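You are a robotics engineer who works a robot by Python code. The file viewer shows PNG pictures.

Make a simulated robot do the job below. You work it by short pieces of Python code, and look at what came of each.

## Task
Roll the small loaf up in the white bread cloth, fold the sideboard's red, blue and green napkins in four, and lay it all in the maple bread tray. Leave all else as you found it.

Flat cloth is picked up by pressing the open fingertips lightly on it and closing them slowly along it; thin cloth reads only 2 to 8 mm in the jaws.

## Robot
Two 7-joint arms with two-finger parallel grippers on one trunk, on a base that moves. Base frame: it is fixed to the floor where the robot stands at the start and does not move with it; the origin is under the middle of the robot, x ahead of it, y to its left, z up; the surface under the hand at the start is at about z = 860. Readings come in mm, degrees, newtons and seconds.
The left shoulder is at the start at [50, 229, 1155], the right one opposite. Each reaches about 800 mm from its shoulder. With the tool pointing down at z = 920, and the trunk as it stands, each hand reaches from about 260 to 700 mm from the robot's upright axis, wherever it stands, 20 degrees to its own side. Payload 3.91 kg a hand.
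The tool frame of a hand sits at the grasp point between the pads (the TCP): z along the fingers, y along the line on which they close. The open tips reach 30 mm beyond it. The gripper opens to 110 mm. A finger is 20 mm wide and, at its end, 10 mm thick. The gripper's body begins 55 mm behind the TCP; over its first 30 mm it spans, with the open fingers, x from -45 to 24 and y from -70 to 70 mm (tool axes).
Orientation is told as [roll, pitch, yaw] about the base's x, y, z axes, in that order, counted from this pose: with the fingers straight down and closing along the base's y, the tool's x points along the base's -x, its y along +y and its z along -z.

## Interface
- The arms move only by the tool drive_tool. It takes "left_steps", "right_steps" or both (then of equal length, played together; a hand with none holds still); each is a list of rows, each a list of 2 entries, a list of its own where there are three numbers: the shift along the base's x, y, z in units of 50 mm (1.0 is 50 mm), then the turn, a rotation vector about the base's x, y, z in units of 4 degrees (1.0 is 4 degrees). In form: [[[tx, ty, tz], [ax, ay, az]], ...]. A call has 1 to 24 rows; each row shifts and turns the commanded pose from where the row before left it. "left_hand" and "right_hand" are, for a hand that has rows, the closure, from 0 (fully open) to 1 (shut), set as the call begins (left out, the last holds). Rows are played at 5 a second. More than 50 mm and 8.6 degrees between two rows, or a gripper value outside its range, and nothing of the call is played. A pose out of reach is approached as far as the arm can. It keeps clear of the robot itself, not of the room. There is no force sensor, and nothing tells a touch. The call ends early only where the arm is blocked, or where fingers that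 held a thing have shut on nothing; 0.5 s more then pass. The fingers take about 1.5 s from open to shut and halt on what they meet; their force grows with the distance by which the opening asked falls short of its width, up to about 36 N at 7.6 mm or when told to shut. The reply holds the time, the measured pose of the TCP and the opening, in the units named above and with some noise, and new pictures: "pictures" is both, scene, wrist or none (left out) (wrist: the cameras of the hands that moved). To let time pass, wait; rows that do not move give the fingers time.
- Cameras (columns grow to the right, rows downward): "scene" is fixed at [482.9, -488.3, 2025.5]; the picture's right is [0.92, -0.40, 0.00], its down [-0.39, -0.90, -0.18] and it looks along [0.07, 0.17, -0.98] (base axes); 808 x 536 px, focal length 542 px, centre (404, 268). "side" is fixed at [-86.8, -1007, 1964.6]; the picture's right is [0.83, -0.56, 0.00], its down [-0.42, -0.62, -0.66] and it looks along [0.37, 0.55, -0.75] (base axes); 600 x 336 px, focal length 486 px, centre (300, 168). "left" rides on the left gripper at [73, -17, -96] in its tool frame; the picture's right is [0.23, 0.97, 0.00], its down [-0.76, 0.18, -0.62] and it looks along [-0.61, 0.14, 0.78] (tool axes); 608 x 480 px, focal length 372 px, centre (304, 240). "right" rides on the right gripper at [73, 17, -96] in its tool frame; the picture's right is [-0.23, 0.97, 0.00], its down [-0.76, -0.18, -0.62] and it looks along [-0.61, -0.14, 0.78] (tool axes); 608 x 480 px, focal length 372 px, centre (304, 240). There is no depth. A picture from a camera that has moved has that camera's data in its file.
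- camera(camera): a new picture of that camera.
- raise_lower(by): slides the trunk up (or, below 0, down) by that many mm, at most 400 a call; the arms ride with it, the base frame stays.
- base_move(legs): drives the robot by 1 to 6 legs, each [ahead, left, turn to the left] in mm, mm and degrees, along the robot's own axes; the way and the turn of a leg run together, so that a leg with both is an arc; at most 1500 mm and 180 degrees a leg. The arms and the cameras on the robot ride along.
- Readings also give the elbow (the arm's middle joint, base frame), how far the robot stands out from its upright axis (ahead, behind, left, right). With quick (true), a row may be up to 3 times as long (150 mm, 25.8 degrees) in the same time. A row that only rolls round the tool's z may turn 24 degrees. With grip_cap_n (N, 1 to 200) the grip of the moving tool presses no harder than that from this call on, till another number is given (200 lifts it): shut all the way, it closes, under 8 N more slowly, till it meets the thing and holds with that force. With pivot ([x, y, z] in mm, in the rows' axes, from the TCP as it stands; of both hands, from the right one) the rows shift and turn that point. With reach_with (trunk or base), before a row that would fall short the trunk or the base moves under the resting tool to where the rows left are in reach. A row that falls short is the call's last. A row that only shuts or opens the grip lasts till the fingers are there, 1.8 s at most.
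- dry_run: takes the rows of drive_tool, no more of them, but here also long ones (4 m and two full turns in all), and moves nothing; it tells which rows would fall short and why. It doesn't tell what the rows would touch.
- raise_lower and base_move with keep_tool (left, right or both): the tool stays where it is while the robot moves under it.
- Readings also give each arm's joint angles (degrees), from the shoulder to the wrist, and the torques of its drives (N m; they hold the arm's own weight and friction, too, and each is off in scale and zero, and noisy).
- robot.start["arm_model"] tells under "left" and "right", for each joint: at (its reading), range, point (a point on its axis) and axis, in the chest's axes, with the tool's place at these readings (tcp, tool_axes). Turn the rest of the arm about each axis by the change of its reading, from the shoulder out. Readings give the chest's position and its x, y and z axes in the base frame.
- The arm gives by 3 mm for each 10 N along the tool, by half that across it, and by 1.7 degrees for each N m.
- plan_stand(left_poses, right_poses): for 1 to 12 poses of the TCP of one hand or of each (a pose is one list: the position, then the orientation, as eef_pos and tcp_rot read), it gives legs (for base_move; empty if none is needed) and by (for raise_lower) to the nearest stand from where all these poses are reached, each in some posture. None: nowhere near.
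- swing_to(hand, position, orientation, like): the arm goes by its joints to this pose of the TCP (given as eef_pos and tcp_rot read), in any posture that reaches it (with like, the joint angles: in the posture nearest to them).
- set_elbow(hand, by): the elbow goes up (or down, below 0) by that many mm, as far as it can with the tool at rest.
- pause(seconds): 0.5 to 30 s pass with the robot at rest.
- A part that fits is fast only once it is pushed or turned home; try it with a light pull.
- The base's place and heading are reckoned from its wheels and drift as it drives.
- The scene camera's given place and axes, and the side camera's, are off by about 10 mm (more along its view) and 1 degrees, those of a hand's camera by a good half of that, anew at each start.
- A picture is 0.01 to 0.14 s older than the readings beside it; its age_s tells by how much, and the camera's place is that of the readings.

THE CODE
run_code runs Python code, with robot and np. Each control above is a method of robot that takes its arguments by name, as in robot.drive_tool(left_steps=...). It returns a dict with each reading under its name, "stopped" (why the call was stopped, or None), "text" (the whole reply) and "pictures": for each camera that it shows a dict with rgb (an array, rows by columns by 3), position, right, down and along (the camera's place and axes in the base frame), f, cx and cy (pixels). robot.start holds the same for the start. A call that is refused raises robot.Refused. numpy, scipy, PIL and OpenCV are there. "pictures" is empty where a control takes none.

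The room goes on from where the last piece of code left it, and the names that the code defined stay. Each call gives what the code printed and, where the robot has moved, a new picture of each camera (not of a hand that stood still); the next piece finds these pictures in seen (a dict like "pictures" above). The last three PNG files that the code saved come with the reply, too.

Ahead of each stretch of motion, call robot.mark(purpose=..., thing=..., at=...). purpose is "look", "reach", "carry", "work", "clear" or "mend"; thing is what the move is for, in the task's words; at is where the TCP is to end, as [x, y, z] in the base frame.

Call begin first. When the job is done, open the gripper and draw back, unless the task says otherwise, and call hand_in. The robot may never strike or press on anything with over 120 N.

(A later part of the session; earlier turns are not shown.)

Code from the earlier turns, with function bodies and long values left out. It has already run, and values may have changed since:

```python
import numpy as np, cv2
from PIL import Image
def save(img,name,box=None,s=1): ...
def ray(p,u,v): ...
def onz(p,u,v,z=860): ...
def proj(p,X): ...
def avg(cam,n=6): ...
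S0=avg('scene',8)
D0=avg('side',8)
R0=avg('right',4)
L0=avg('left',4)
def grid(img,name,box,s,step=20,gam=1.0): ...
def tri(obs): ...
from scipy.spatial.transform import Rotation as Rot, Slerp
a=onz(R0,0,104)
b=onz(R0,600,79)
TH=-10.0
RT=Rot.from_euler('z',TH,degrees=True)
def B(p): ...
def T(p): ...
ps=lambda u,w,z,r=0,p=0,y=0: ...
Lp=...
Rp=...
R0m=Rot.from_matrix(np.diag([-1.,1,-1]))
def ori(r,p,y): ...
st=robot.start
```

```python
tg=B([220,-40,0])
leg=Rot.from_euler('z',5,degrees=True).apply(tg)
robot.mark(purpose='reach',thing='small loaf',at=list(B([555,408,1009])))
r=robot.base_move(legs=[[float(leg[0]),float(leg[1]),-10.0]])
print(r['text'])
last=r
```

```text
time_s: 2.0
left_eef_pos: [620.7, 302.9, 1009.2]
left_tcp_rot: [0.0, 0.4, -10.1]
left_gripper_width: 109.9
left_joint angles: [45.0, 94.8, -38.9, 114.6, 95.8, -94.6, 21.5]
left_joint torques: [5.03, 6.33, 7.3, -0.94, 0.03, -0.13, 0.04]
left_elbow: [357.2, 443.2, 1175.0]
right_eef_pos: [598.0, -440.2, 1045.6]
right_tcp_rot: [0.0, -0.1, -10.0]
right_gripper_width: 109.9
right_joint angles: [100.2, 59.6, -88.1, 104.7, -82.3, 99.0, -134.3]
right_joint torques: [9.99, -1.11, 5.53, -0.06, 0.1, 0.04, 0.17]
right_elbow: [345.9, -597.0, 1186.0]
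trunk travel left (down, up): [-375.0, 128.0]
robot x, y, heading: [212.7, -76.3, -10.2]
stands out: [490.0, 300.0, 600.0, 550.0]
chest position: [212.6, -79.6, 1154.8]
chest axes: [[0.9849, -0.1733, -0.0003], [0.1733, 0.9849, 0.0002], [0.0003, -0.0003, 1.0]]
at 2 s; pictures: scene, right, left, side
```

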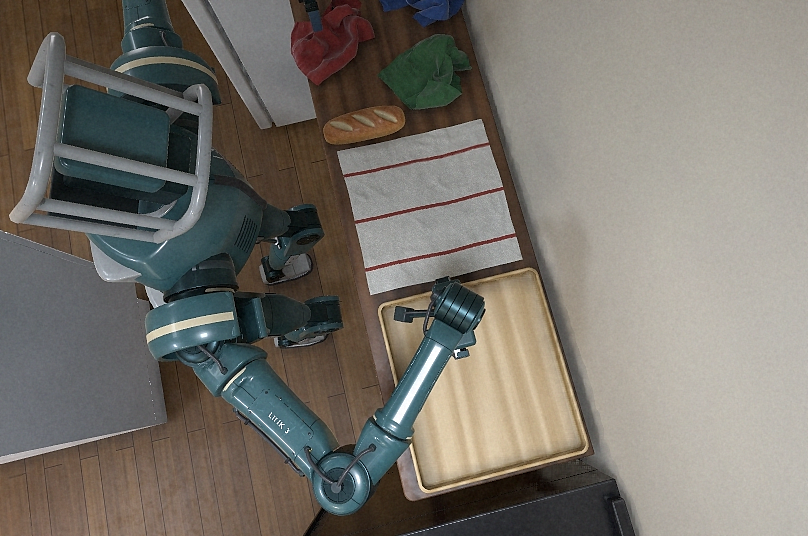

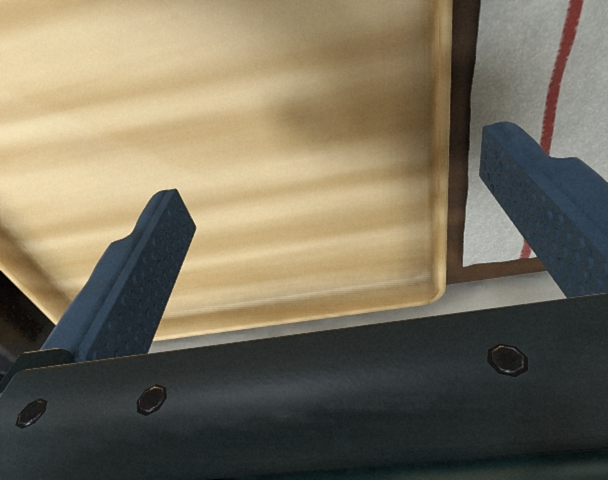

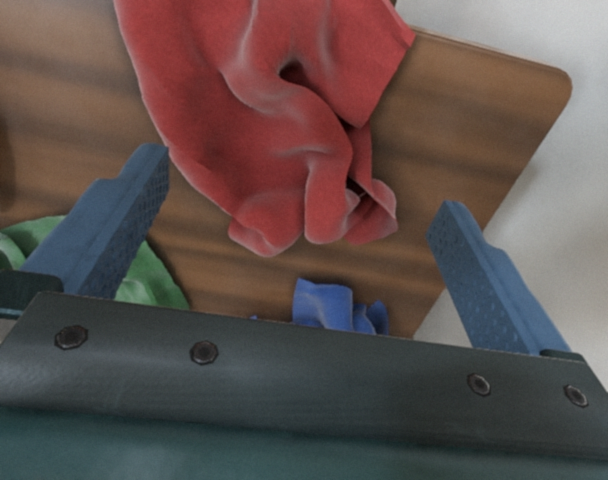

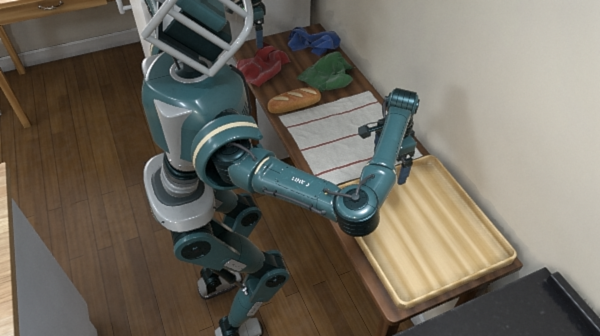

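```python
S1=avg('scene',8); D1=avg('side',8); R1=avg('right',4); L1=avg('left',4)
def toolR(rpy): return ori(*rpy)*R0m
for h,p in (('left',L1),('right',R1)):
    Rm=toolR(last[h+'_tcp_rot']); t=np.array(last[h+'_eef_pos'])
    for c in [(10,55,30),(-10,55,30),(10,-55,30),(-10,-55,30)]:
        X=t+Rm.apply(c); print(h,c,proj(p,X).round(1),'side',proj(D1,X).round(1),'scene',proj(S1,X).round(1))
    print(Rm.inv().apply(p['position']-t),Rm.inv().apply(p['right']),Rm.inv().apply(p['down']),Rm.inv().apply(p['along']))
grid(L1['rgb'],'a.png',(0,0,608,400),2.5,20)
grid(R1['rgb'],'b.png',(0,0,608,400),2.5,20)
grid(D1['rgb'],'c.png',(220,0,440,200),6,10)
```

```text
left (10, 55, 30) [443.2 194.6] side [251.1  29.4] scene [308.4 -19.7]
left (-10, 55, 30) [422.  233.5] side [256.3  28.1] scene [317.4 -21.5]
left (10, -55, 30) [158.1 134.1] side [262.   45.8] scene [318.4  24.6]
left (-10, -55, 30) [158.6 182.3] side [267.4  44.4] scene [327.6  22.7]
[ 73.29182716 -16.59149587 -96.59068452] [ 2.27700002e-01  9.73760292e-01 -1.10369707e-04] [-0.76121134  0.17800997 -0.62362941] [-0.60719134  0.14202234  0.78178009]
right (10, 55, 30) [449.6 136.3] side [381.9 149.4] scene [438.3 292.6]
right (-10, 55, 30) [449.  184.9] side [388.4 147.2] scene [448.6 290.1]
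right (10, -55, 30) [161.1 196.9] side [403.8 178.1] scene [452.6 350.1]
right (-10, -55, 30) [182.7 236. ] side [410.5 175.6] scene [463.1 347.6]
[ 72.96158028  17.36554678 -94.52748589] [-2.26617270e-01  9.73948351e-01  8.95522913e-04] [-0.76153213 -0.17673553 -0.62357183] [-0.60713766 -0.14199206  0.78176085]
at 2 s; pictures: a.png, b.png, c.png
```

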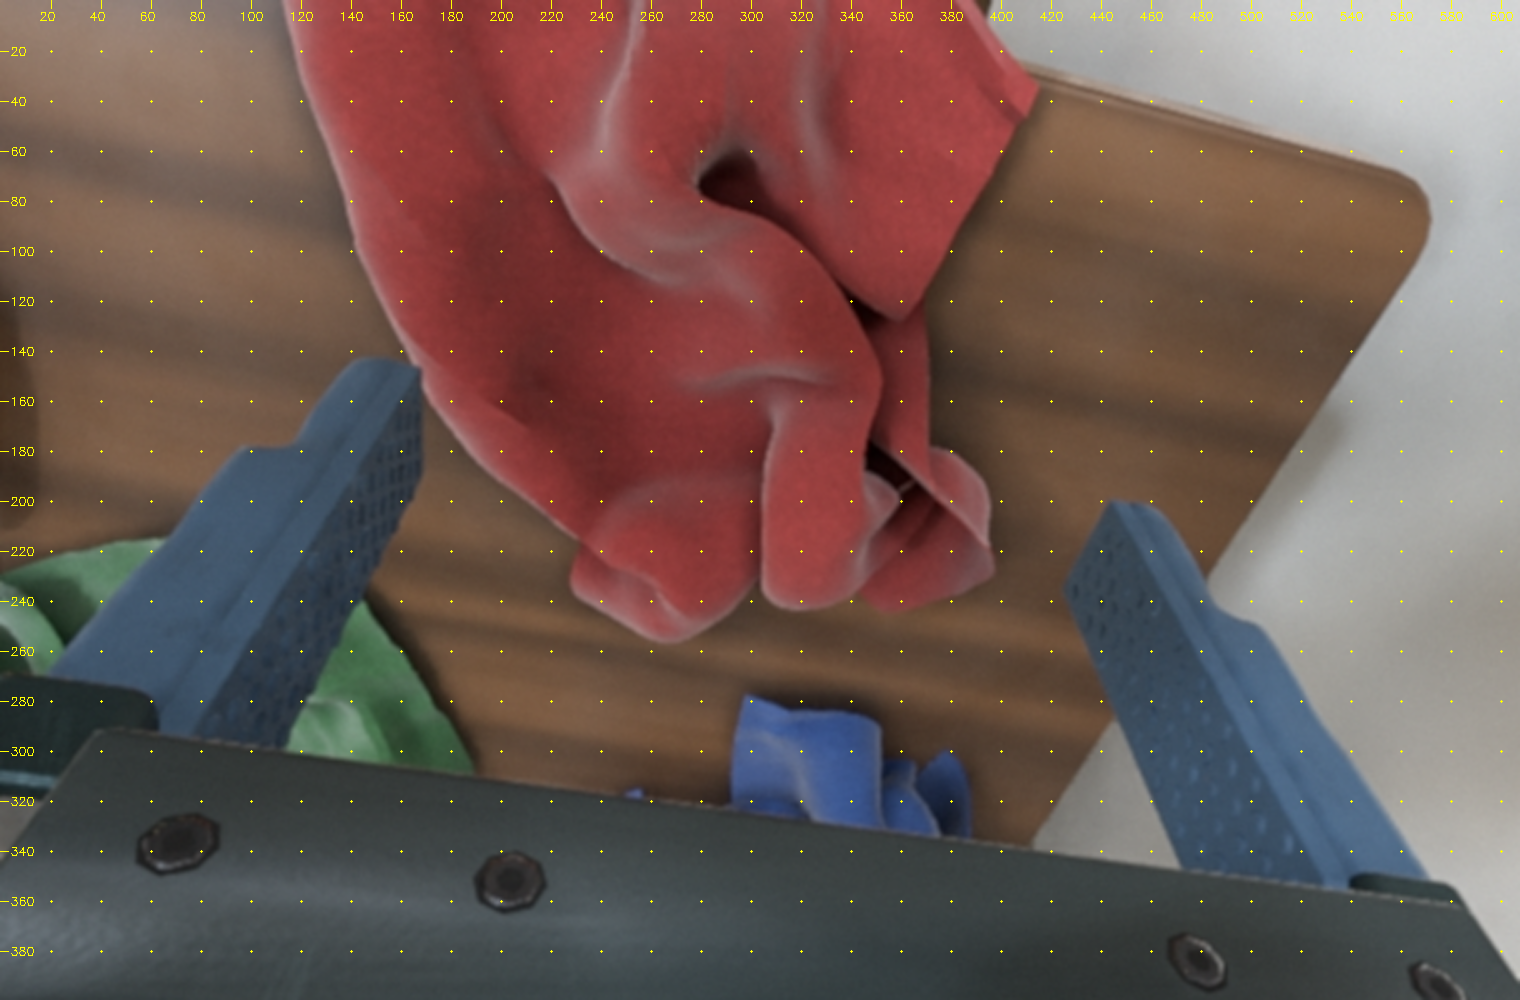

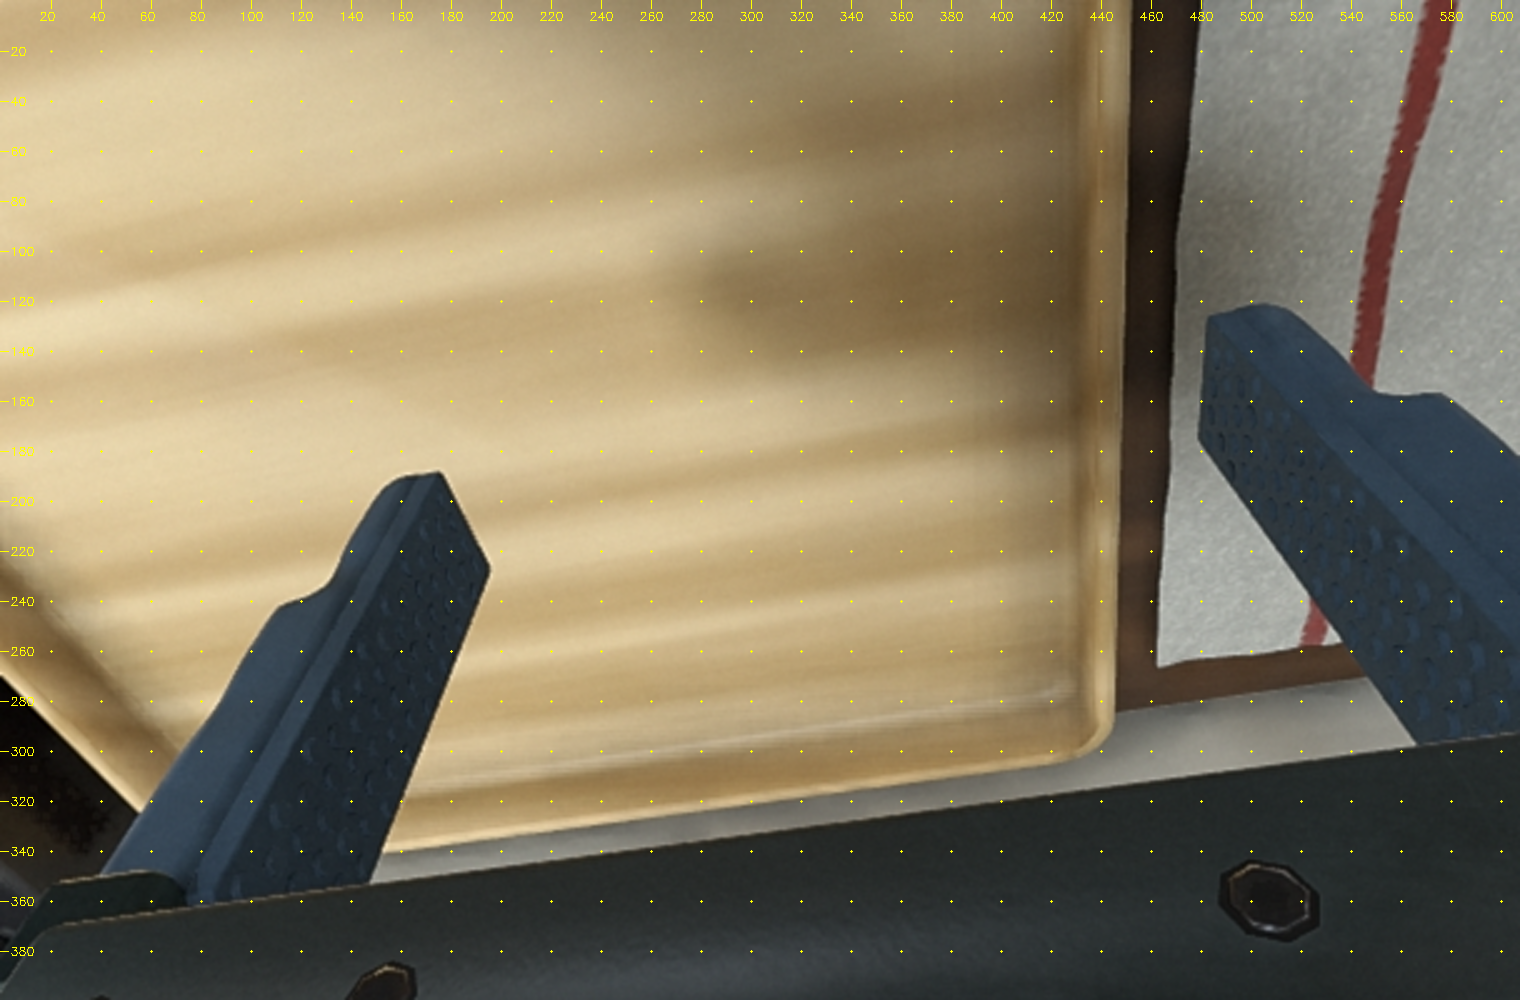

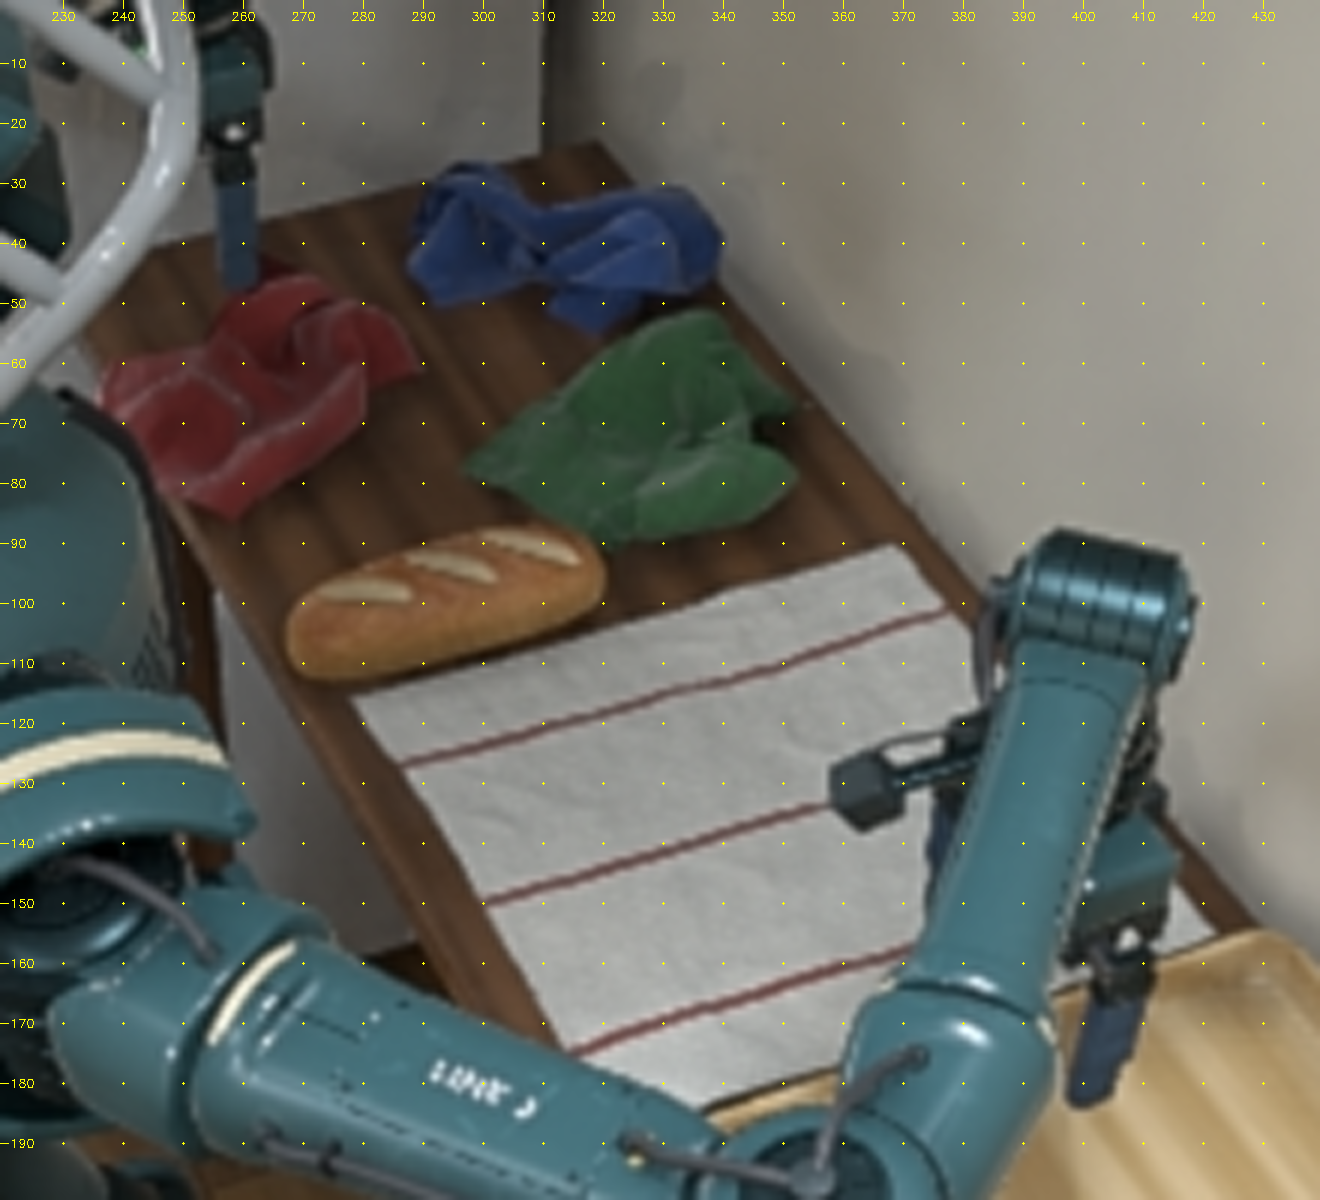

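```python
print(robot.camera(camera='left').keys())
from scipy.optimize import least_squares
CAM0={'left':(np.array([73.,-17,-96]),np.array([[0.2277,0.97376,0],[-0.7613,0.178,-0.6236],[-0.60719,0.14202,0.78178]]).T),
      'right':(np.array([73.,17,-96]),np.array([[-0.2277,0.97376,0],[-0.7613,-0.178,-0.6236],[-0.60719,-0.14202,0.78178]]).T)}
def axes(p):
    return Rot.from_matrix(np.array([p['right'],p['down'],p['along']]).T).as_matrix()
for p,n,e in ((S0,'scene',0),(D0,'side',0),(R0,'right',0),(L0,'left',0),(S1,'scene',1),(D1,'side',1),(R1,'right',1),(L1,'left',1)): p['cam']=n;p['ep']=e
CAL={k:np.zeros(6) for k in ('scene','side','left','right')}
def corr(p,c=None,extra=None,drift=None):
    c=CAL[p['cam']] if c is None else c
    A=axes(p); pos=np.array(p['position'])+A@c[:3]; A=A@Rot.from_rotvec(c[3:],degrees=True).as_matrix()
    if extra is not None:
        pos=pos+extra[:3]; A=Rot.from_rotvec(extra[3:],degrees=True).as_matrix()@A
    if drift is not None:
        Q=Rot.from_euler('z',drift[2],degrees=True).as_matrix(); pos=Q@pos+np.r_[drift[:2],0]; A=Q@A
    q=dict(p); q.update(position=pos,right=A[:,0],down=A[:,1],along=A[:,2]); return q
def toolcam(h,c):
    t,A=CAM0[h]; return corr(dict(position=t,right=A[:,0],down=A[:,1],along=A[:,2],f=371.5,cx=304.,cy=240.,cam=h),c)
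FING={'right':dict(pts=[((10,55,30),(482.5,126)),((-10,55,30),(479,175.5)),((10,-55,30),(176,188.5)),((-10,-55,30),(195.5,227))],
                   lines=[((-10,55),(566,297)),((10,55),(607,258)),((-10,-55),(147,353)),((10,-55),(84,360))]),
      'left':dict(pts=[((10,55,30),(444,200.5)),((-10,55,30),(425,236)),((10,-55,30),(167.5,147)),((-10,-55,30),(168,187))],
                   lines=[((-10,55),(473,347)),((10,55),(528,354)),((-10,-55),(113,298)),((10,-55),(78,292))])}
def fres(h,c,g=(0,0,0)):
    q=toolcam(h,c); r=[]
    sc=lambda X:np.array([X[0]+np.sign(X[0])*g[0],X[1]+np.sign(X[1])*g[1],X[2]+g[2]])
    for X,uv in FING[h]['pts']: r+=list(proj(q,sc(X))-uv-.5)
    for (x,y),uv in FING[h]['lines']:
        a=proj(q,sc((x,y,30)));b=proj(q,sc((x,y,-20)));d=(b-a)/np.linalg.norm(b-a); e=np.array(uv)+.5-a; r.append(d[0]*e[1]-d[1]*e[0])
    return np.array(r)
def f(x): return np.r_[fres('left',x[:6],x[12:]),fres('right',x[6:12],x[12:]),x[:3]/6,x[6:9]/6,x[3:6]/.7,x[9:12]/.7,x[12:]/1.0]
s=least_squares(f,np.zeros(15)); print(s.x.round(2)); print(s.fun.round(1))
```

```text
dict_keys(['stopped', 'text', 'taken', 'pictures'])
[-3.17 -3.8  -5.45 -0.73  0.34  0.58 -6.99  0.95  7.52 -0.22 -0.23 -0.61
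 -0.62  0.2  -0.09]
[ 0.3  0.2 -0.1 -0.6  0.7 -1.1  0.2  1.8 -0.9  0.5 -0.7  0.  -0.1  0.3
 -0.3 -0.3 -0.1 -0.1  0.3  0.3  1.1 -0.7 -0.5  0.2 -0.5 -0.6 -0.9 -1.2
  0.2  1.3 -1.   0.5  0.8 -0.3 -0.3 -0.9 -0.6  0.2 -0.1]
at 2 s; pictures: none, as the robot has not moved
```

```python
CAL['left']=s.x[:6].copy(); CAL['right']=s.x[6:12].copy()
# commanded poses, in the table frame: position and Rot (relative to the fingers-down pose)
cmd={'left':[T([620.7,302.9,1009.2]),RT.inv()*ori(0,0.4,-10.1)],'right':[T([598,-440.2,1045.7]),RT.inv()*ori(0,-0.1,-10.0)]}
def O(r=0,p=0,y=0): return ori(r,p,y)
def rows_for(h,poses):
    p,R=cmd[h]; rows=[]
    for q,Q in poses:
        rows.append([list(map(float,B(np.array(q)-p)/50)),list(map(float,B((Q*R.inv()).as_rotvec(degrees=True))/4))]); p,R=np.array(q,float),Q
    return rows
from scipy.interpolate import CubicSpline, PchipInterpolator
def path(h,wps,n=None,v=35.,w=6.5,ease=True,start=None):
    # wps: list of (pos, Rot or None); smooth path from the commanded pose
    p0,Q0=cmd[h] if start is None else start
    Ps=[np.array(p0,float)];Qs=[Q0]
    for p,Q in wps: Ps.append(np.array(p,float)); Qs.append(Qs[-1] if Q is None else Q)
    seg=[max(np.linalg.norm(Ps[i+1]-Ps[i])/v,np.degrees((Qs[i+1]*Qs[i].inv()).magnitude())/w,1e-3) for i in range(len(Ps)-1)]
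    t=np.r_[0,np.cumsum(seg)]
    if n is None: n=max(1,int(np.ceil(t[-1]*(1.25 if ease else 1))))
    s=np.arange(1,n+1)/n
    if ease and n>2: s=0.6*s+0.4*(0.5-0.5*np.cos(np.pi*s))
    tt=np.clip(s*t[-1],0,t[-1])
    Pi=PchipInterpolator(t,np.array(Ps))(tt) if len(Ps)>2 else Ps[0]+np.outer(tt/t[-1],Ps[1]-Ps[0])
    sl=Slerp(t,Rot.concatenate(Qs))
    return [(Pi[i],sl(tt[i])) for i in range(n)]
LOG=[]
def rep(r,hs=('left','right')):
    for h in hs:
        p=T(r[h+'_eef_pos']); Q=RT.inv()*ori(*r[h+'_tcp_rot'])
        print(h,'T',p.round(1),'err',(p-cmd[h][0]).round(1),'rpy',Q.as_euler('xyz',degrees=True).round(1),'w',r[h+'_gripper_width'],'q',np.round(r[h+'_joint angles']).astype(int).tolist(),'tq',r[h+'_joint torques'],'elb',T(r[h+'_elbow']).round())
    print('t',r['time_s'],'stopped',r['stopped'],'chest z',r['chest position'][2])
def drive(L=None,R=None,lw=None,rw=None,dry=False,quiet=False,**kw):
    global last
    n=max(len(L or []),len(R or []))
    pl={}
    for h,Pp in (('left',L),('right',R)):
        if Pp is not None: 
            Pp=list(Pp) if len(Pp) else [tuple(cmd[h])]
            pl[h]=Pp+[Pp[-1]]*(n-len(Pp))
    if dry:
        return robot.dry_run(**{h+'_steps':rows_for(h,pl[h])[:24] for h in pl})['text']
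    for i in range(0,n,24):
        a={h+'_steps':rows_for(h,pl[h][i:i+24]) for h in pl}
        if i==0:
            if lw is not None: a['left_hand']=float(1-lw/110)
            if rw is not None: a['right_hand']=float(1-rw/110)
        r=robot.drive_tool(**a,**kw); last=r; LOG.append(r)
        for h in pl: cmd[h]=[np.array(pl[h][i:i+24][-1][0],float),pl[h][i:i+24][-1][1]]
        if r['stopped']:
            print('STOPPED',r['stopped']); print(r['text'])
            for h in pl: cmd[h]=[T(r[h+'_eef_pos']),RT.inv()*ori(*r[h+'_tcp_rot'])]
            break
    if not quiet: rep(r,pl.keys())
    return r
def hold(h,n=1): return [tuple(cmd[h])]*n
def mark(purpose,thing,at): robot.mark(purpose=purpose,thing=thing,at=[float(x) for x in B(at)])
def shot(cam,n=4):
    p=avg(cam,n); p['cam']=cam; p['ep']=1; return p
mark('reach','small loaf',[597,150,985])
Lp=path('left',[((597,150,985),O(0,0,0))])
print(drive(L=Lp,dry=True))
r=drive(L=Lp)
L2=shot('left'); S2=shot('scene'); D2=shot('side'); st2=r
grid(L2['rgb'],'a.png',(0,0,608,400),2.5,20)
```

```text
every row is in reach
left T [597.5 149.2 985.1] err [ 0.5 -0.8  0.1] rpy [ 0.1  0.1 -0.1] w 109.9 q [76, 51, -69, 123, 88, -103, 70] tq [9.96, 0.29, 7.17, 0.04, 0.18, 0.05, -0.05] elb [ 478.  417. 1110.]
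t 4.5 stopped None chest z 1154.6
at 4 s; pictures: scene, left, side, a.png
```

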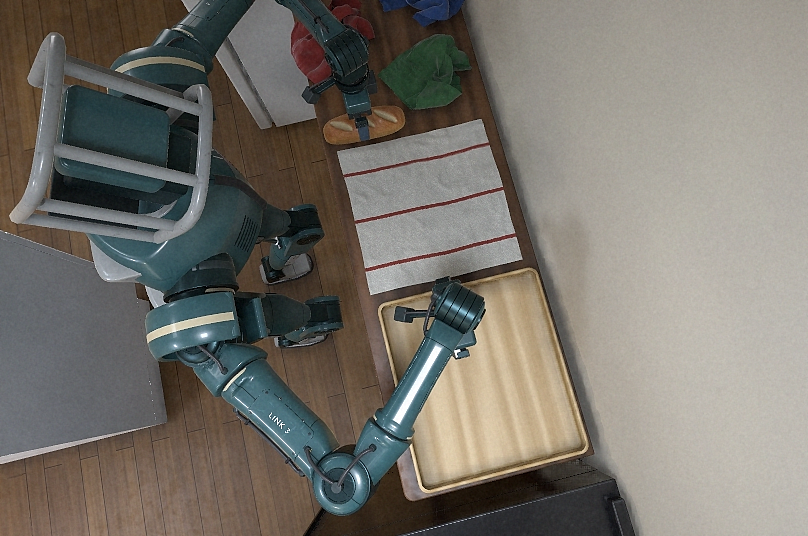

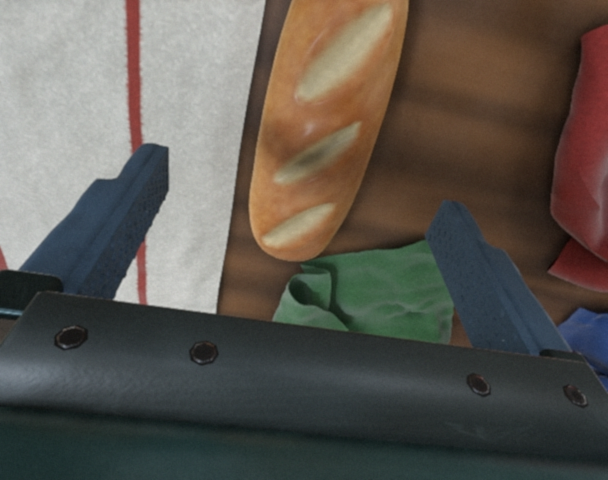

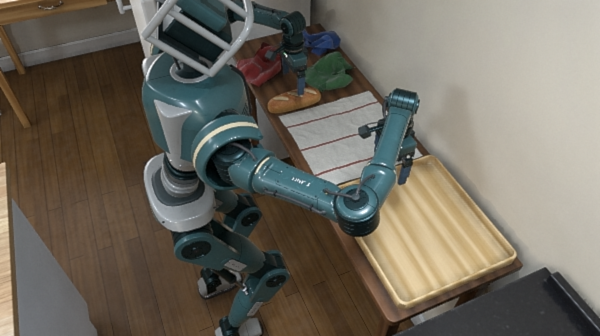

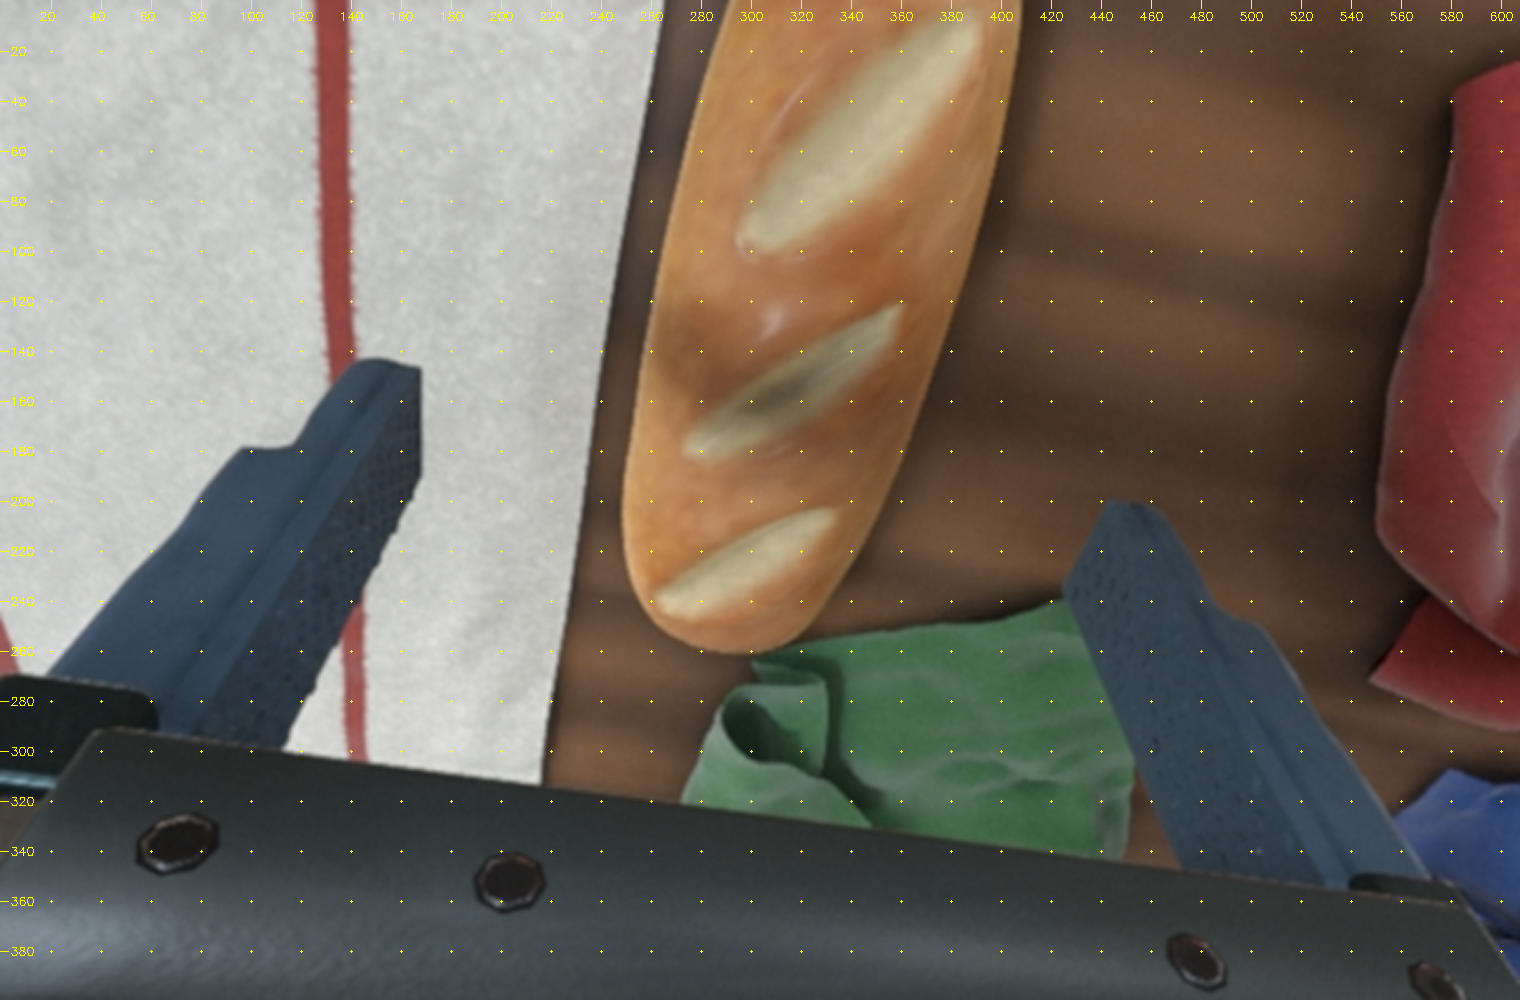

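```python
def tile(items,name,s=10,half=22,step=5,gam=0.7):
    ims=[]
    for p,(u,v) in items:
        u=int(u);v=int(v); img=cv2.copyMakeBorder(p['rgb'],half,half,half,half,cv2.BORDER_CONSTANT)
        im=img[v:v+2*half,u:u+2*half].astype(np.float32); im=(255*(im/255)**gam).astype(np.uint8)
        im=cv2.resize(im,None,fx=s,fy=s,interpolation=cv2.INTER_CUBIC)
        for a in range(u-half,u+half):
            if a%step==0:
                x=int((a-u+half+.5)*s)
                if a%(2*step)==0: cv2.putText(im,str(a),(x-12,12),0,0.4,(255,255,0),1)
                for b in range(v-half,v+half):
                    if b%step==0: cv2.circle(im,(x,int((b-v+half+.5)*s)),1,(255,255,0),-1)
        for b in range(v-half,v+half):
            if b%(2*step)==0: cv2.putText(im,str(b),(2,int((b-v+half+.5)*s)+4),0,0.4,(255,255,0),1)
        ims.append(im)
    while len(ims)%3: ims.append(np.zeros_like(ims[0]))
    Image.fromarray(np.vstack([np.hstack(ims[i:i+3]) for i in range(0,len(ims),3)])).save(name)
tile([(S2,(362,130)),(D2,(300,88)),(S0,(172,20)),(S1,(315,22)),(S1,(460,348)),(S0,(350,305)),(S1,(342,126)),(S1,(385,116)),(D1,(298,95))],'a.png')
```

```text
at 4 s; pictures: a.png
```

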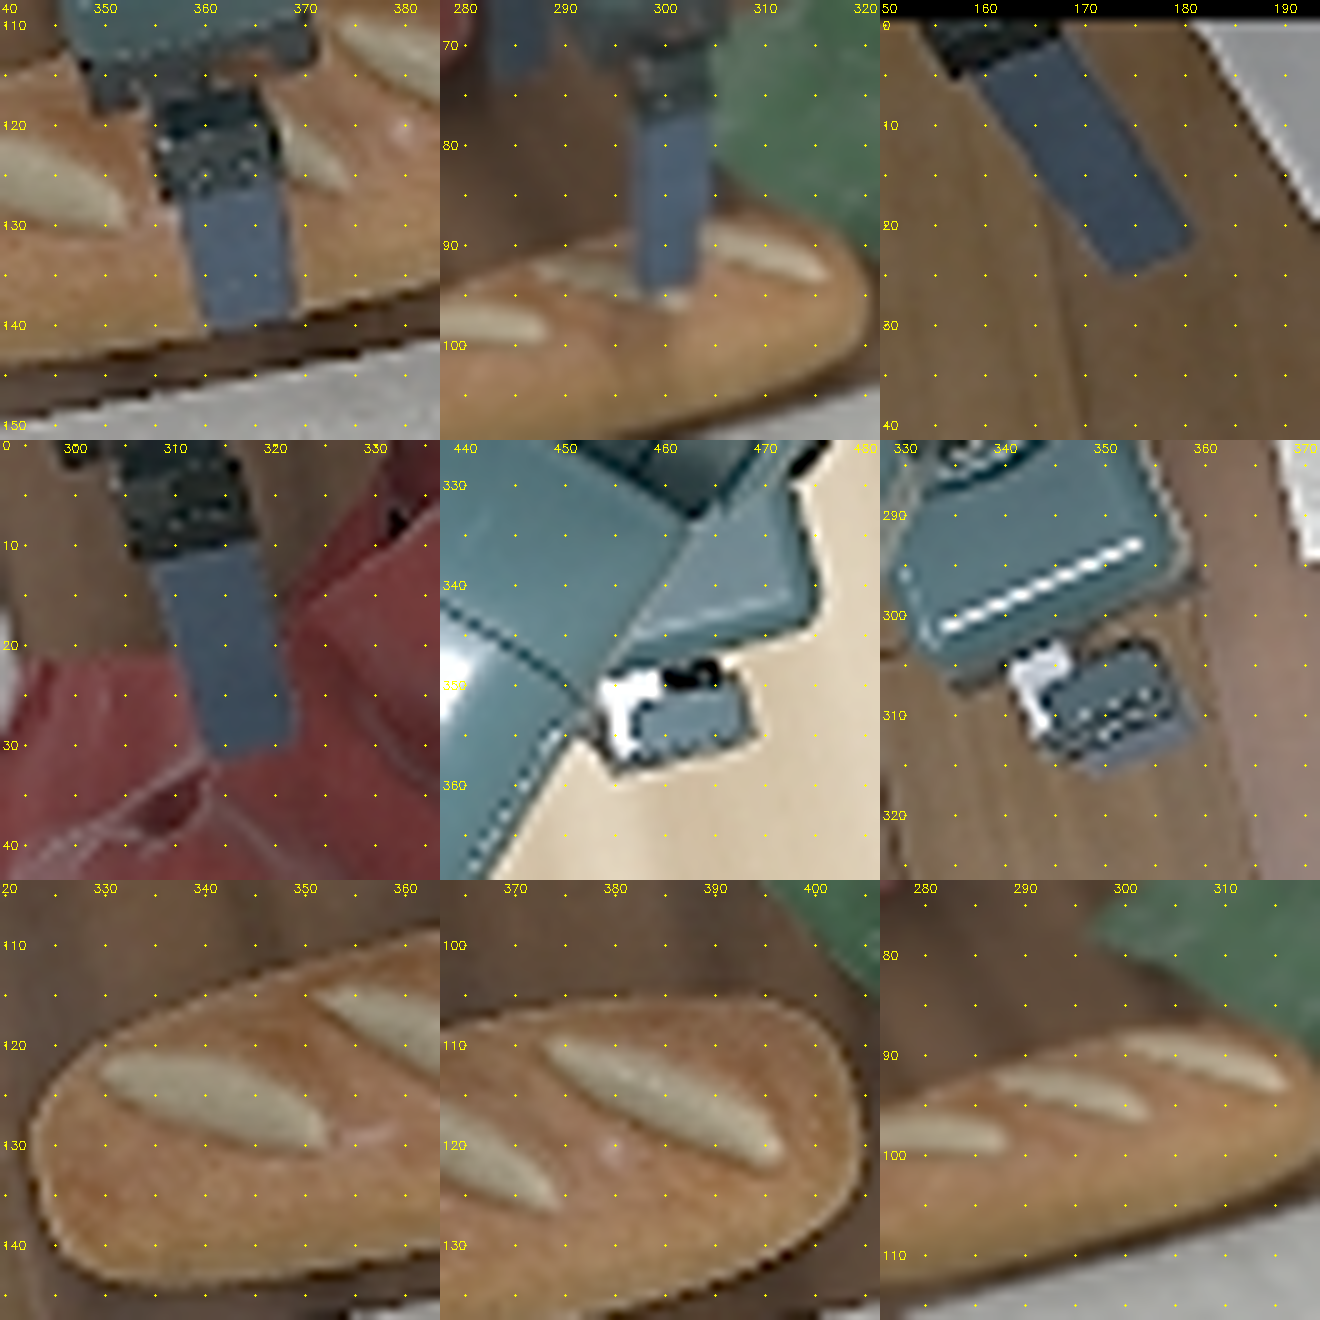

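```python
st0=robot.start; st1=last if False else None
pose={'l0':(np.array(st0['left_eef_pos']),st0['left_tcp_rot'],0),'r0':(np.array(st0['right_eef_pos']),st0['right_tcp_rot'],0),
 'l1':(np.array([620.7,302.9,1009.2]),[0,.4,-10.1],1),'r1':(np.array([598,-440.2,1045.6]),[0,-.1,-10],1),'l2':(B([597,150,985]),[0,0,-10],1)}
for p,k in ((L0,'l0'),(R0,'r0'),(L1,'l1'),(R1,'r1'),(L2,'l2')): p['pose']=k
FE={ # name: (on-plane offset or None, observations)
'c4':(2,[(S0,(370,294.3)),(D0,(322,188.8)),(R0,(301,131.5))]),
's3n':(2,[(S0,(364.5,269.7)),(D0,(313.8,175)),(R0,(376,130.5))]),
's2n':(2,[(S0,(354,222.5)),(R0,(524,128)),(D1,(300.5,150))]),
's1n':(2,[(S0,(343,175.5)),(D1,(286,127))]),
'c1':(2,[(S0,(336.5,150.7)),(D1,(278,115.5))]),
'c2':(2,[(S0,(482,118.3)),(D0,(368.7,90))]),
's1f':(2,[(S0,(489,143)),(D0,(378,101))]),
's2f':(2,[(S0,(503,188)),(D0,(395,121.3))]),
's3f':(2,[(S0,(515.5,234.7)),(D0,(412.5,143)),(R1,(524.5,257))]),
'c3':(2,[(S0,(522.3,259.3)),(D0,(422,154.7)),(R1,(462.5,266))]),
'redc':(None,[(S0,(374.3,37.3)),(D0,(290,62)),(L2,(547.5,271)),(L1,(228,233))]),
'redc2':(None,[(S0,(317.5,84.5)),(D0,(258.5,86))]),
'blc2':(None,[(S0,(384,11.5)),(D0,(292,50.5)),(L1,(297.5,277.5)),(L2,(580,308))]),
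'sc1':(None,[(S0,(352,130)),(D1,(288,98.5)),(L2,(297,97))]),
'sc2a':(None,[(S0,(351.5,114.7)),(D1,(287.5,92)),(L2,(358,123))]),
'sc2b':(None,[(S0,(374,126)),(D1,(302.3,95.7)),(L2,(273,181))]),
'sc3a':(None,[(S0,(373,110)),(D1,(300.3,88.5)),(L2,(334,205))]),
'sc3b':(None,[(S0,(396.5,121.3)),(D1,(316,92.5)),(L2,(262.5,241))]),
}
TIP=[('l0',-62,S0,(177.2,23.7)),('l0',-62,D0,(168.7,52.5)),('r0',-62,D0,(321.3,170)),('r0',-62,S0,(354,314)),('l1',-62,S1,(317.7,30.7)),('l1',-62,D1,(259,47.3)),('r1',-62,D1,(400.3,183.5)),('l2',-62,S2,(364.6,139.8)),('l2',-62,D2,(300.2,94.6)),('l2',48+14,D2,(285.5,73.5))]
TIP=TIP[:-1]
def BA():
    fk=list(FE); pk=list(pose); cams=['scene','side','left','right']
    X0=np.array([tri([(corr(p),uv) for p,uv in FE[k][1]])[0] for k in fk])
    def unpack(x):
        C={c:x[6*i:6*i+6] for i,c in enumerate(cams)}; o=24
        dr=x[o:o+3];H=x[o+3];g=x[o+4:o+7];o+=7
        E={k:x[o+6*i:o+6*i+6] for i,k in enumerate(pk)};o+=6*len(pk)
        return C,dr,H,g,E,x[o:].reshape(-1,3)
    def f(x,show=False):
        C,dr,H,g,E,X=unpack(x); r=[]; cache={}
        def cp(p):
            if id(p) not in cache:
                cache[id(p)]=corr(p,C[p['cam']],E[p['pose']],dr if pose[p['pose']][2]==0 else None) if 'pose' in p else corr(p,C[p['cam']])
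            return cache[id(p)]
        for k,Xi in zip(fk,X):
            for p,uv in FE[k][1]:
                e=proj(cp(p),Xi)-uv-.5; r+=list(e/(1.5 if 'pose' in p else .6))
                if show and np.abs(e).max()>1.5: print(k,p['cam'],e.round(1))
            if FE[k][0] is not None: r.append((Xi[2]-H-FE[k][0])/1.)
        for k,y,p,uv in TIP:
            t,rpy,ep=pose[k]; Xt=t+E[k][:3]+toolR(rpy).apply([0,y,30])
            if ep==0: Xt=Rot.from_euler('z',dr[2],degrees=True).apply(Xt)+np.r_[dr[:2],0]
            e=proj(cp(p),Xt)-uv-.5; r+=list(e/.7)
            if show: print('tip',k,p['cam'],e.round(1))
        r+=list(fres('left',C['left'],g))+list(fres('right',C['right'],g))+list(g)
        for c in cams: r+=list(C[c]/(np.array([10,10,15,1,1,1]) if c in cams[:2] else np.array([6,6,8,.6,.6,.6])))
        r+=list(dr/[8,8,.6])+[(H-860)/10]
        for k in pk: r+=list(E[k]/[2,2,2,.25,.25,.25])
        return np.array(r)
    x0=np.r_[np.concatenate([CAL[c] for c in cams]),0,0,0,860,0,0,0,np.zeros(6*len(pk)),X0.ravel()]
    s=least_squares(f,x0,loss='soft_l1',f_scale=2.); f(s.x,True)
    C,dr,H,g,E,X=unpack(s.x); cov=np.linalg.inv(s.jac.T@s.jac)
    print({k:v.round(2) for k,v in C.items()},'drift',dr.round(2),'H',H.round(1),'+-',np.sqrt(cov[27,27]).round(1))
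    print({k:v.round(1).tolist() for k,v in E.items()})
    print({k:T(x).round().tolist() for k,x in zip(fk,X)})
    return C,H
C,H=BA(); CAL.update({k:v.copy() for k,v in C.items()})
```

```text
redc left [0.7 2.5]
tip l0 scene [-0.5 -0.2]
tip l0 side [0.7 0.4]
tip r0 side [ 0.1 -0.2]
tip r0 scene [-0.2 -0.4]
tip l1 scene [ 0.4 -0.5]
tip l1 side [0.6 0.2]
tip r1 side [ 0.6 -0.4]
tip l2 scene [-0.1 -0.2]
tip l2 side [0.2 0. ]
{'scene': array([ 7.47, -6.49, -2.23, -0.03, -0.17,  0.75]), 'side': array([ 9.07, -7.44,  5.57,  0.07,  0.4 , -0.46]), 'left': array([-3.2 , -3.93, -4.65, -0.89,  0.35,  0.49]), 'right': array([-7.06,  1.04,  8.15, -0.27, -0.18, -0.6 ])} drift [ 1.37 -3.06 -0.05] H 863.4 +- 2.4
{'l0': [0.2, 0.0, 0.0, -0.0, -0.0, -0.0], 'r0': [-0.1, -0.2, -0.6, 0.1, -0.0, 0.1], 'l1': [-0.5, 0.3, 0.9, -0.0, -0.2, 0.1], 'r1': [-1.5, -0.1, -0.8, -0.0, -0.1, -0.1], 'l2': [1.1, -0.2, 0.2, -0.1, -0.0, 0.1]}
{'c4': [530.0, -222.0, 865.0], 's3n': [531.0, -166.0, 865.0], 's2n': [534.0, -57.0, 866.0], 's1n': [534.0, 56.0, 865.0], 'c1': [532.0, 118.0, 865.0], 'c2': [874.0, 113.0, 865.0], 's1f': [874.0, 51.0, 865.0], 's2f': [875.0, -60.0, 865.0], 's3f': [873.0, -170.0, 865.0], 'c3': [872.0, -227.0, 866.0], 'redc': [681.0, 371.0, 868.0], 'redc2': [526.0, 289.0, 863.0], 'blc2': [721.0, 437.0, 863.0], 'sc1': [578.0, 140.0, 905.0], 'sc2a': [585.0, 173.0, 905.0], 'sc2b': [627.0, 138.0, 902.0], 'sc3a': [635.0, 175.0, 903.0], 'sc3b': [679.0, 139.0, 895.0]}
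at 4 s; pictures: none, as the robot has not moved
```

```python
H=862.
def ortho(p,z,ur=(480,920),wr=(-680,600),s=1.0,step=50,gam=0.8,raw=False):
    q=corr(p)
    us=ur[1]-(np.arange(int((ur[1]-ur[0])*s))+.5)/s; ws=wr[1]-(np.arange(int((wr[1]-wr[0])*s))+.5)/s
    W,U=np.meshgrid(ws,us); X=RT.apply(np.stack([U.ravel(),W.ravel(),np.full(U.size,float(z))],1))-q['position']
    zz=X@q['along']; zz[zz<1]=np.nan
    mx=(q['cx']+q['f']*(X@q['right'])/zz-.5).reshape(U.shape).astype(np.float32); my=(q['cy']+q['f']*(X@q['down'])/zz-.5).reshape(U.shape).astype(np.float32)
    im=cv2.remap(p['rgb'],np.nan_to_num(mx,nan=-9),np.nan_to_num(my,nan=-9),cv2.INTER_CUBIC)
    if raw: return im
    im=(255*(im/255.)**gam).astype(np.uint8)
    for u in range(int(np.ceil(ur[0]/step))*step,ur[1],step):
        y=int((ur[1]-u)*s); cv2.putText(im,str(u),(0,y+4),0,0.4,(255,255,0),1)
        for w in range(int(np.ceil(wr[0]/step))*step,wr[1],step):
            x=int((wr[1]-w)*s); cv2.drawMarker(im,(x,y),(255,255,0),cv2.MARKER_CROSS,4,1)
    for w in range(int(np.ceil(wr[0]/step))*step,wr[1],step):
        cv2.putText(im,str(w),(int((wr[1]-w)*s)-12,10),0,0.4,(255,255,0),1)
    return im
def sv(im,n): Image.fromarray(im).save(n)
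def TZ(p,u,v,z): return T(onz(corr(p),u+.5,v+.5,z))
def TRI(*obs):
    X,r=tri([(corr(p),np.array(uv)+.5) for p,uv in obs]); return T(X).round(1),r
def PR(p,X): return proj(corr(p),B(X))-.5
sv(ortho(S0,865,s=1.3),'a.png')
sv(np.hstack([ortho(p,885,(490,730),(70,230),3,20) for p in (S0,D1,L2)]),'b.png')
print('tray rim',TRI((S0,(380.3,306)),(D0,(333.5,190))),TRI((S0,(534,269.5)),(D0,(432,156))),TRI((S0,(423,490)),(D0,(402,304))),TRI((S0,(585.5,449)),(D0,(514,254))))
```

```text
tray rim (array([ 547.9, -255.6,  888.6]), [array([0.7, 0.3]), array([-0.5, -0.1])]) (array([ 882.9, -257.3,  888.3]), [array([-0.5, -0.2]), array([0.4, 0. ])]) (array([ 543.1, -632. ,  890.4]), [array([-0.1, -0. ]), array([0.1, 0. ])]) (array([ 876.2, -632.6,  897.1]), [array([-0.8, -0.4]), array([0.7, 0. ])])
at 4 s; pictures: a.png, b.png
```

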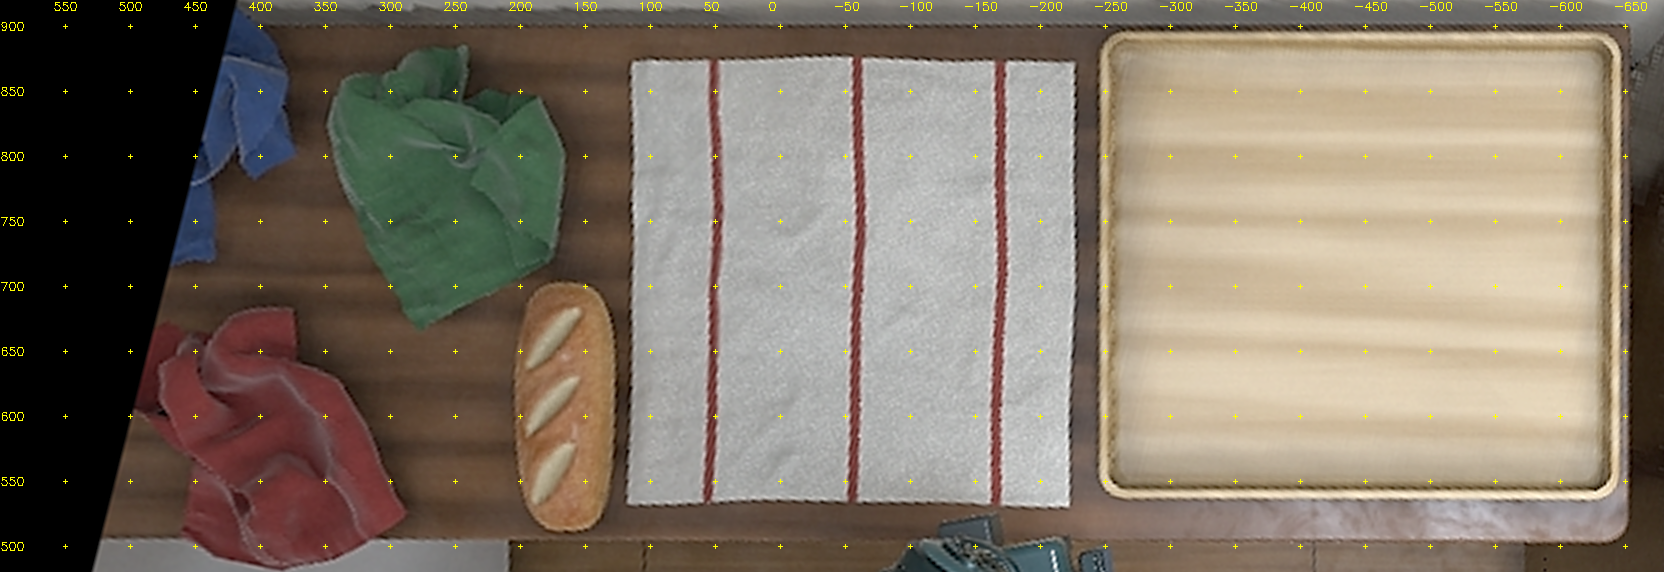

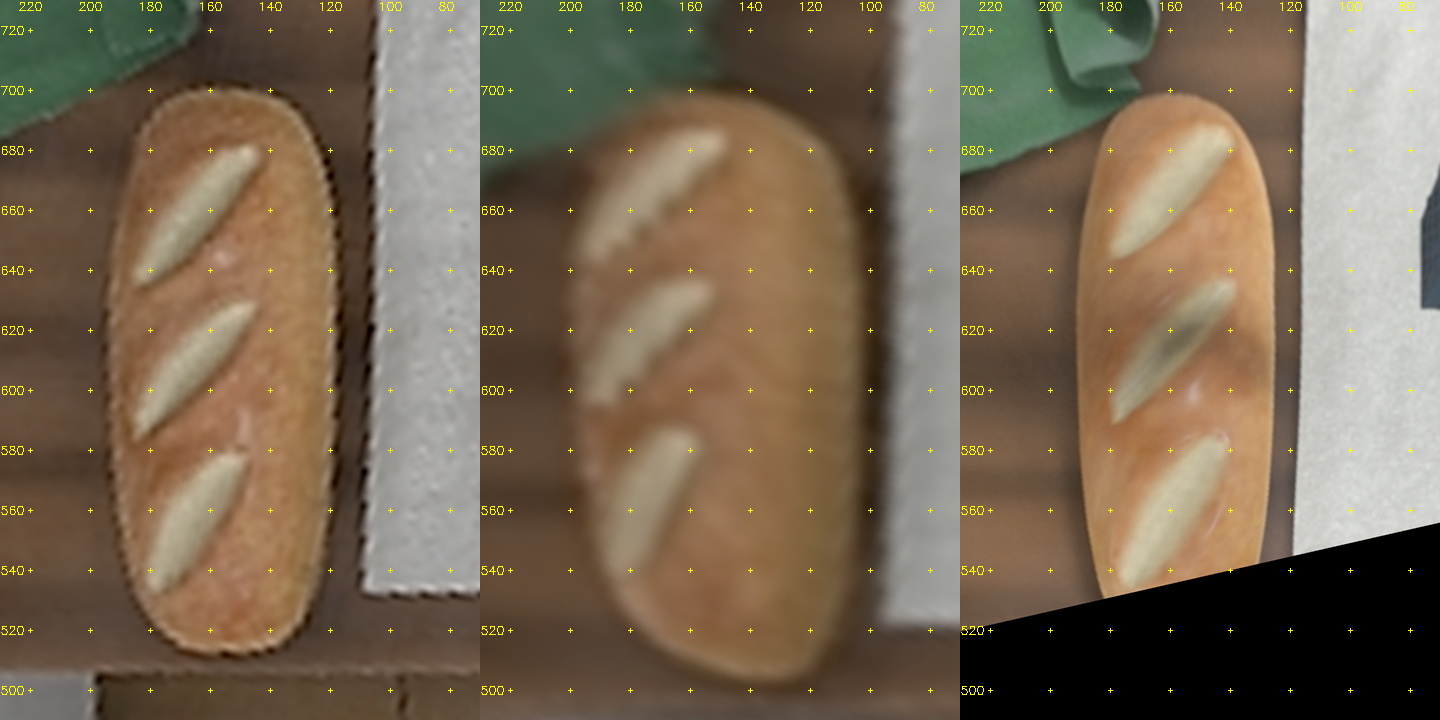

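```python
mark('reach','small loaf',[606,157,901])
r=drive(L=path('left',[((605,157,945),None),((606,157,901),None)],n=4),lw=90)
r=drive(L=hold('left'),lw=0,grip_cap_n=6)
```

```text
left T [605.8 156.9 901. ] err [-0.2 -0.1  0. ] rpy [ 0.   0.2 -0.2] w 90.0 q [66, 52, -75, 120, 76, -94, 65] tq [9.88, 1.16, 7.0, 0.93, 0.05, 0.02, 0.03] elb [ 464.  421. 1076.]
t 5.7 stopped None chest z 1154.7
left T [605.9 156.9 900.7] err [-0.1 -0.1 -0.3] rpy [ 0.   0.1 -0.2] w 62.9 q [66, 52, -75, 120, 76, -94, 65] tq [10.1, 0.76, 7.18, 0.86, 0.1, -0.08, 0.02] elb [ 463.  421. 1076.]
t 8.0 stopped None chest z 1154.6
at 8 s; pictures: scene, left, side
```

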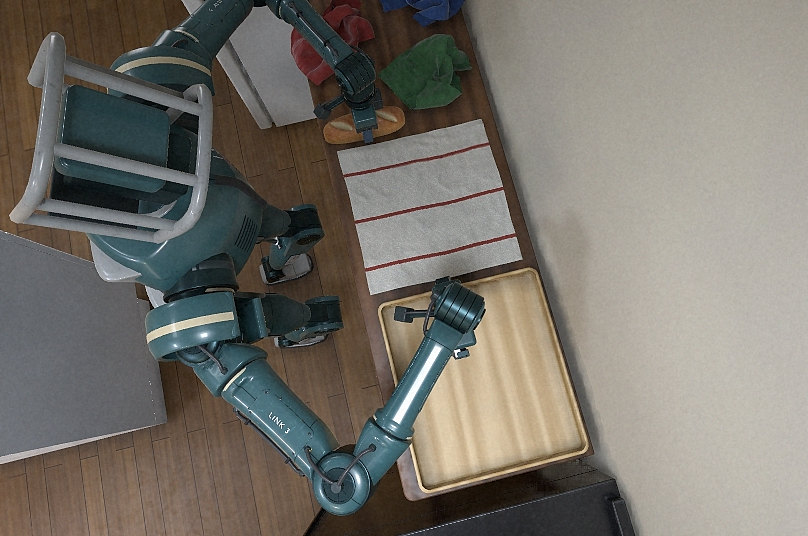

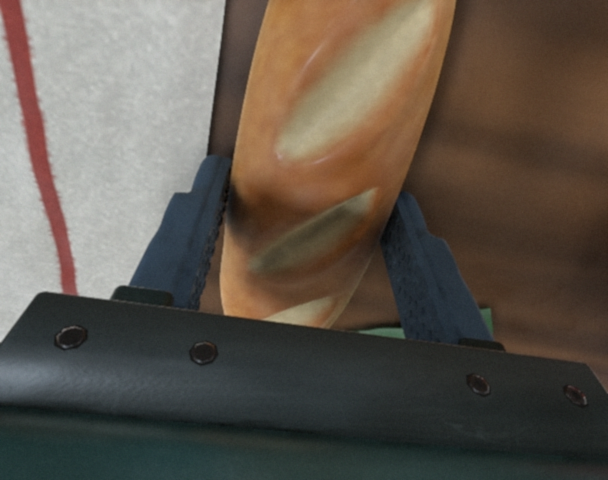

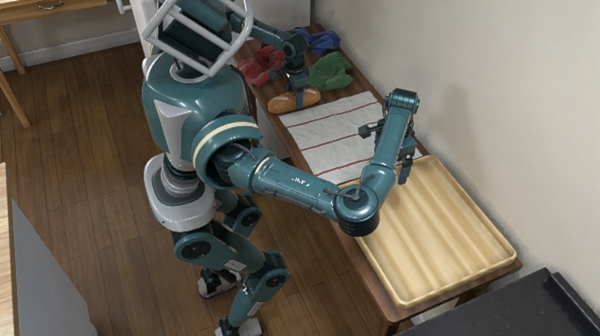

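```python
mark('carry','small loaf',[678,-54,904])
Lp=path('left',[((607,150,940),O(0,0,-4)),((645,50,955),O(0,0,-48)),((677,-50,938),O(0,0,-88)),((678,-54,904),O(0,0,-90))],v=30)
print(len(Lp),drive(L=Lp,dry=True))
r=drive(L=Lp)
```

```text
20 every row is in reach
left T [678.5 -54.  903.4] err [ 0.5 -0.  -0.6] rpy [ -0.1  -0.1 -90.1] w 58.1 q [76, 11, -83, 85, 76, -93, -17] tq [14.08, -1.4, 7.86, 1.04, 0.02, -0.07, 0.06] elb [ 573.  228. 1084.]
t 12.6 stopped None chest z 1155.2
at 13 s; pictures: scene, left, side
```

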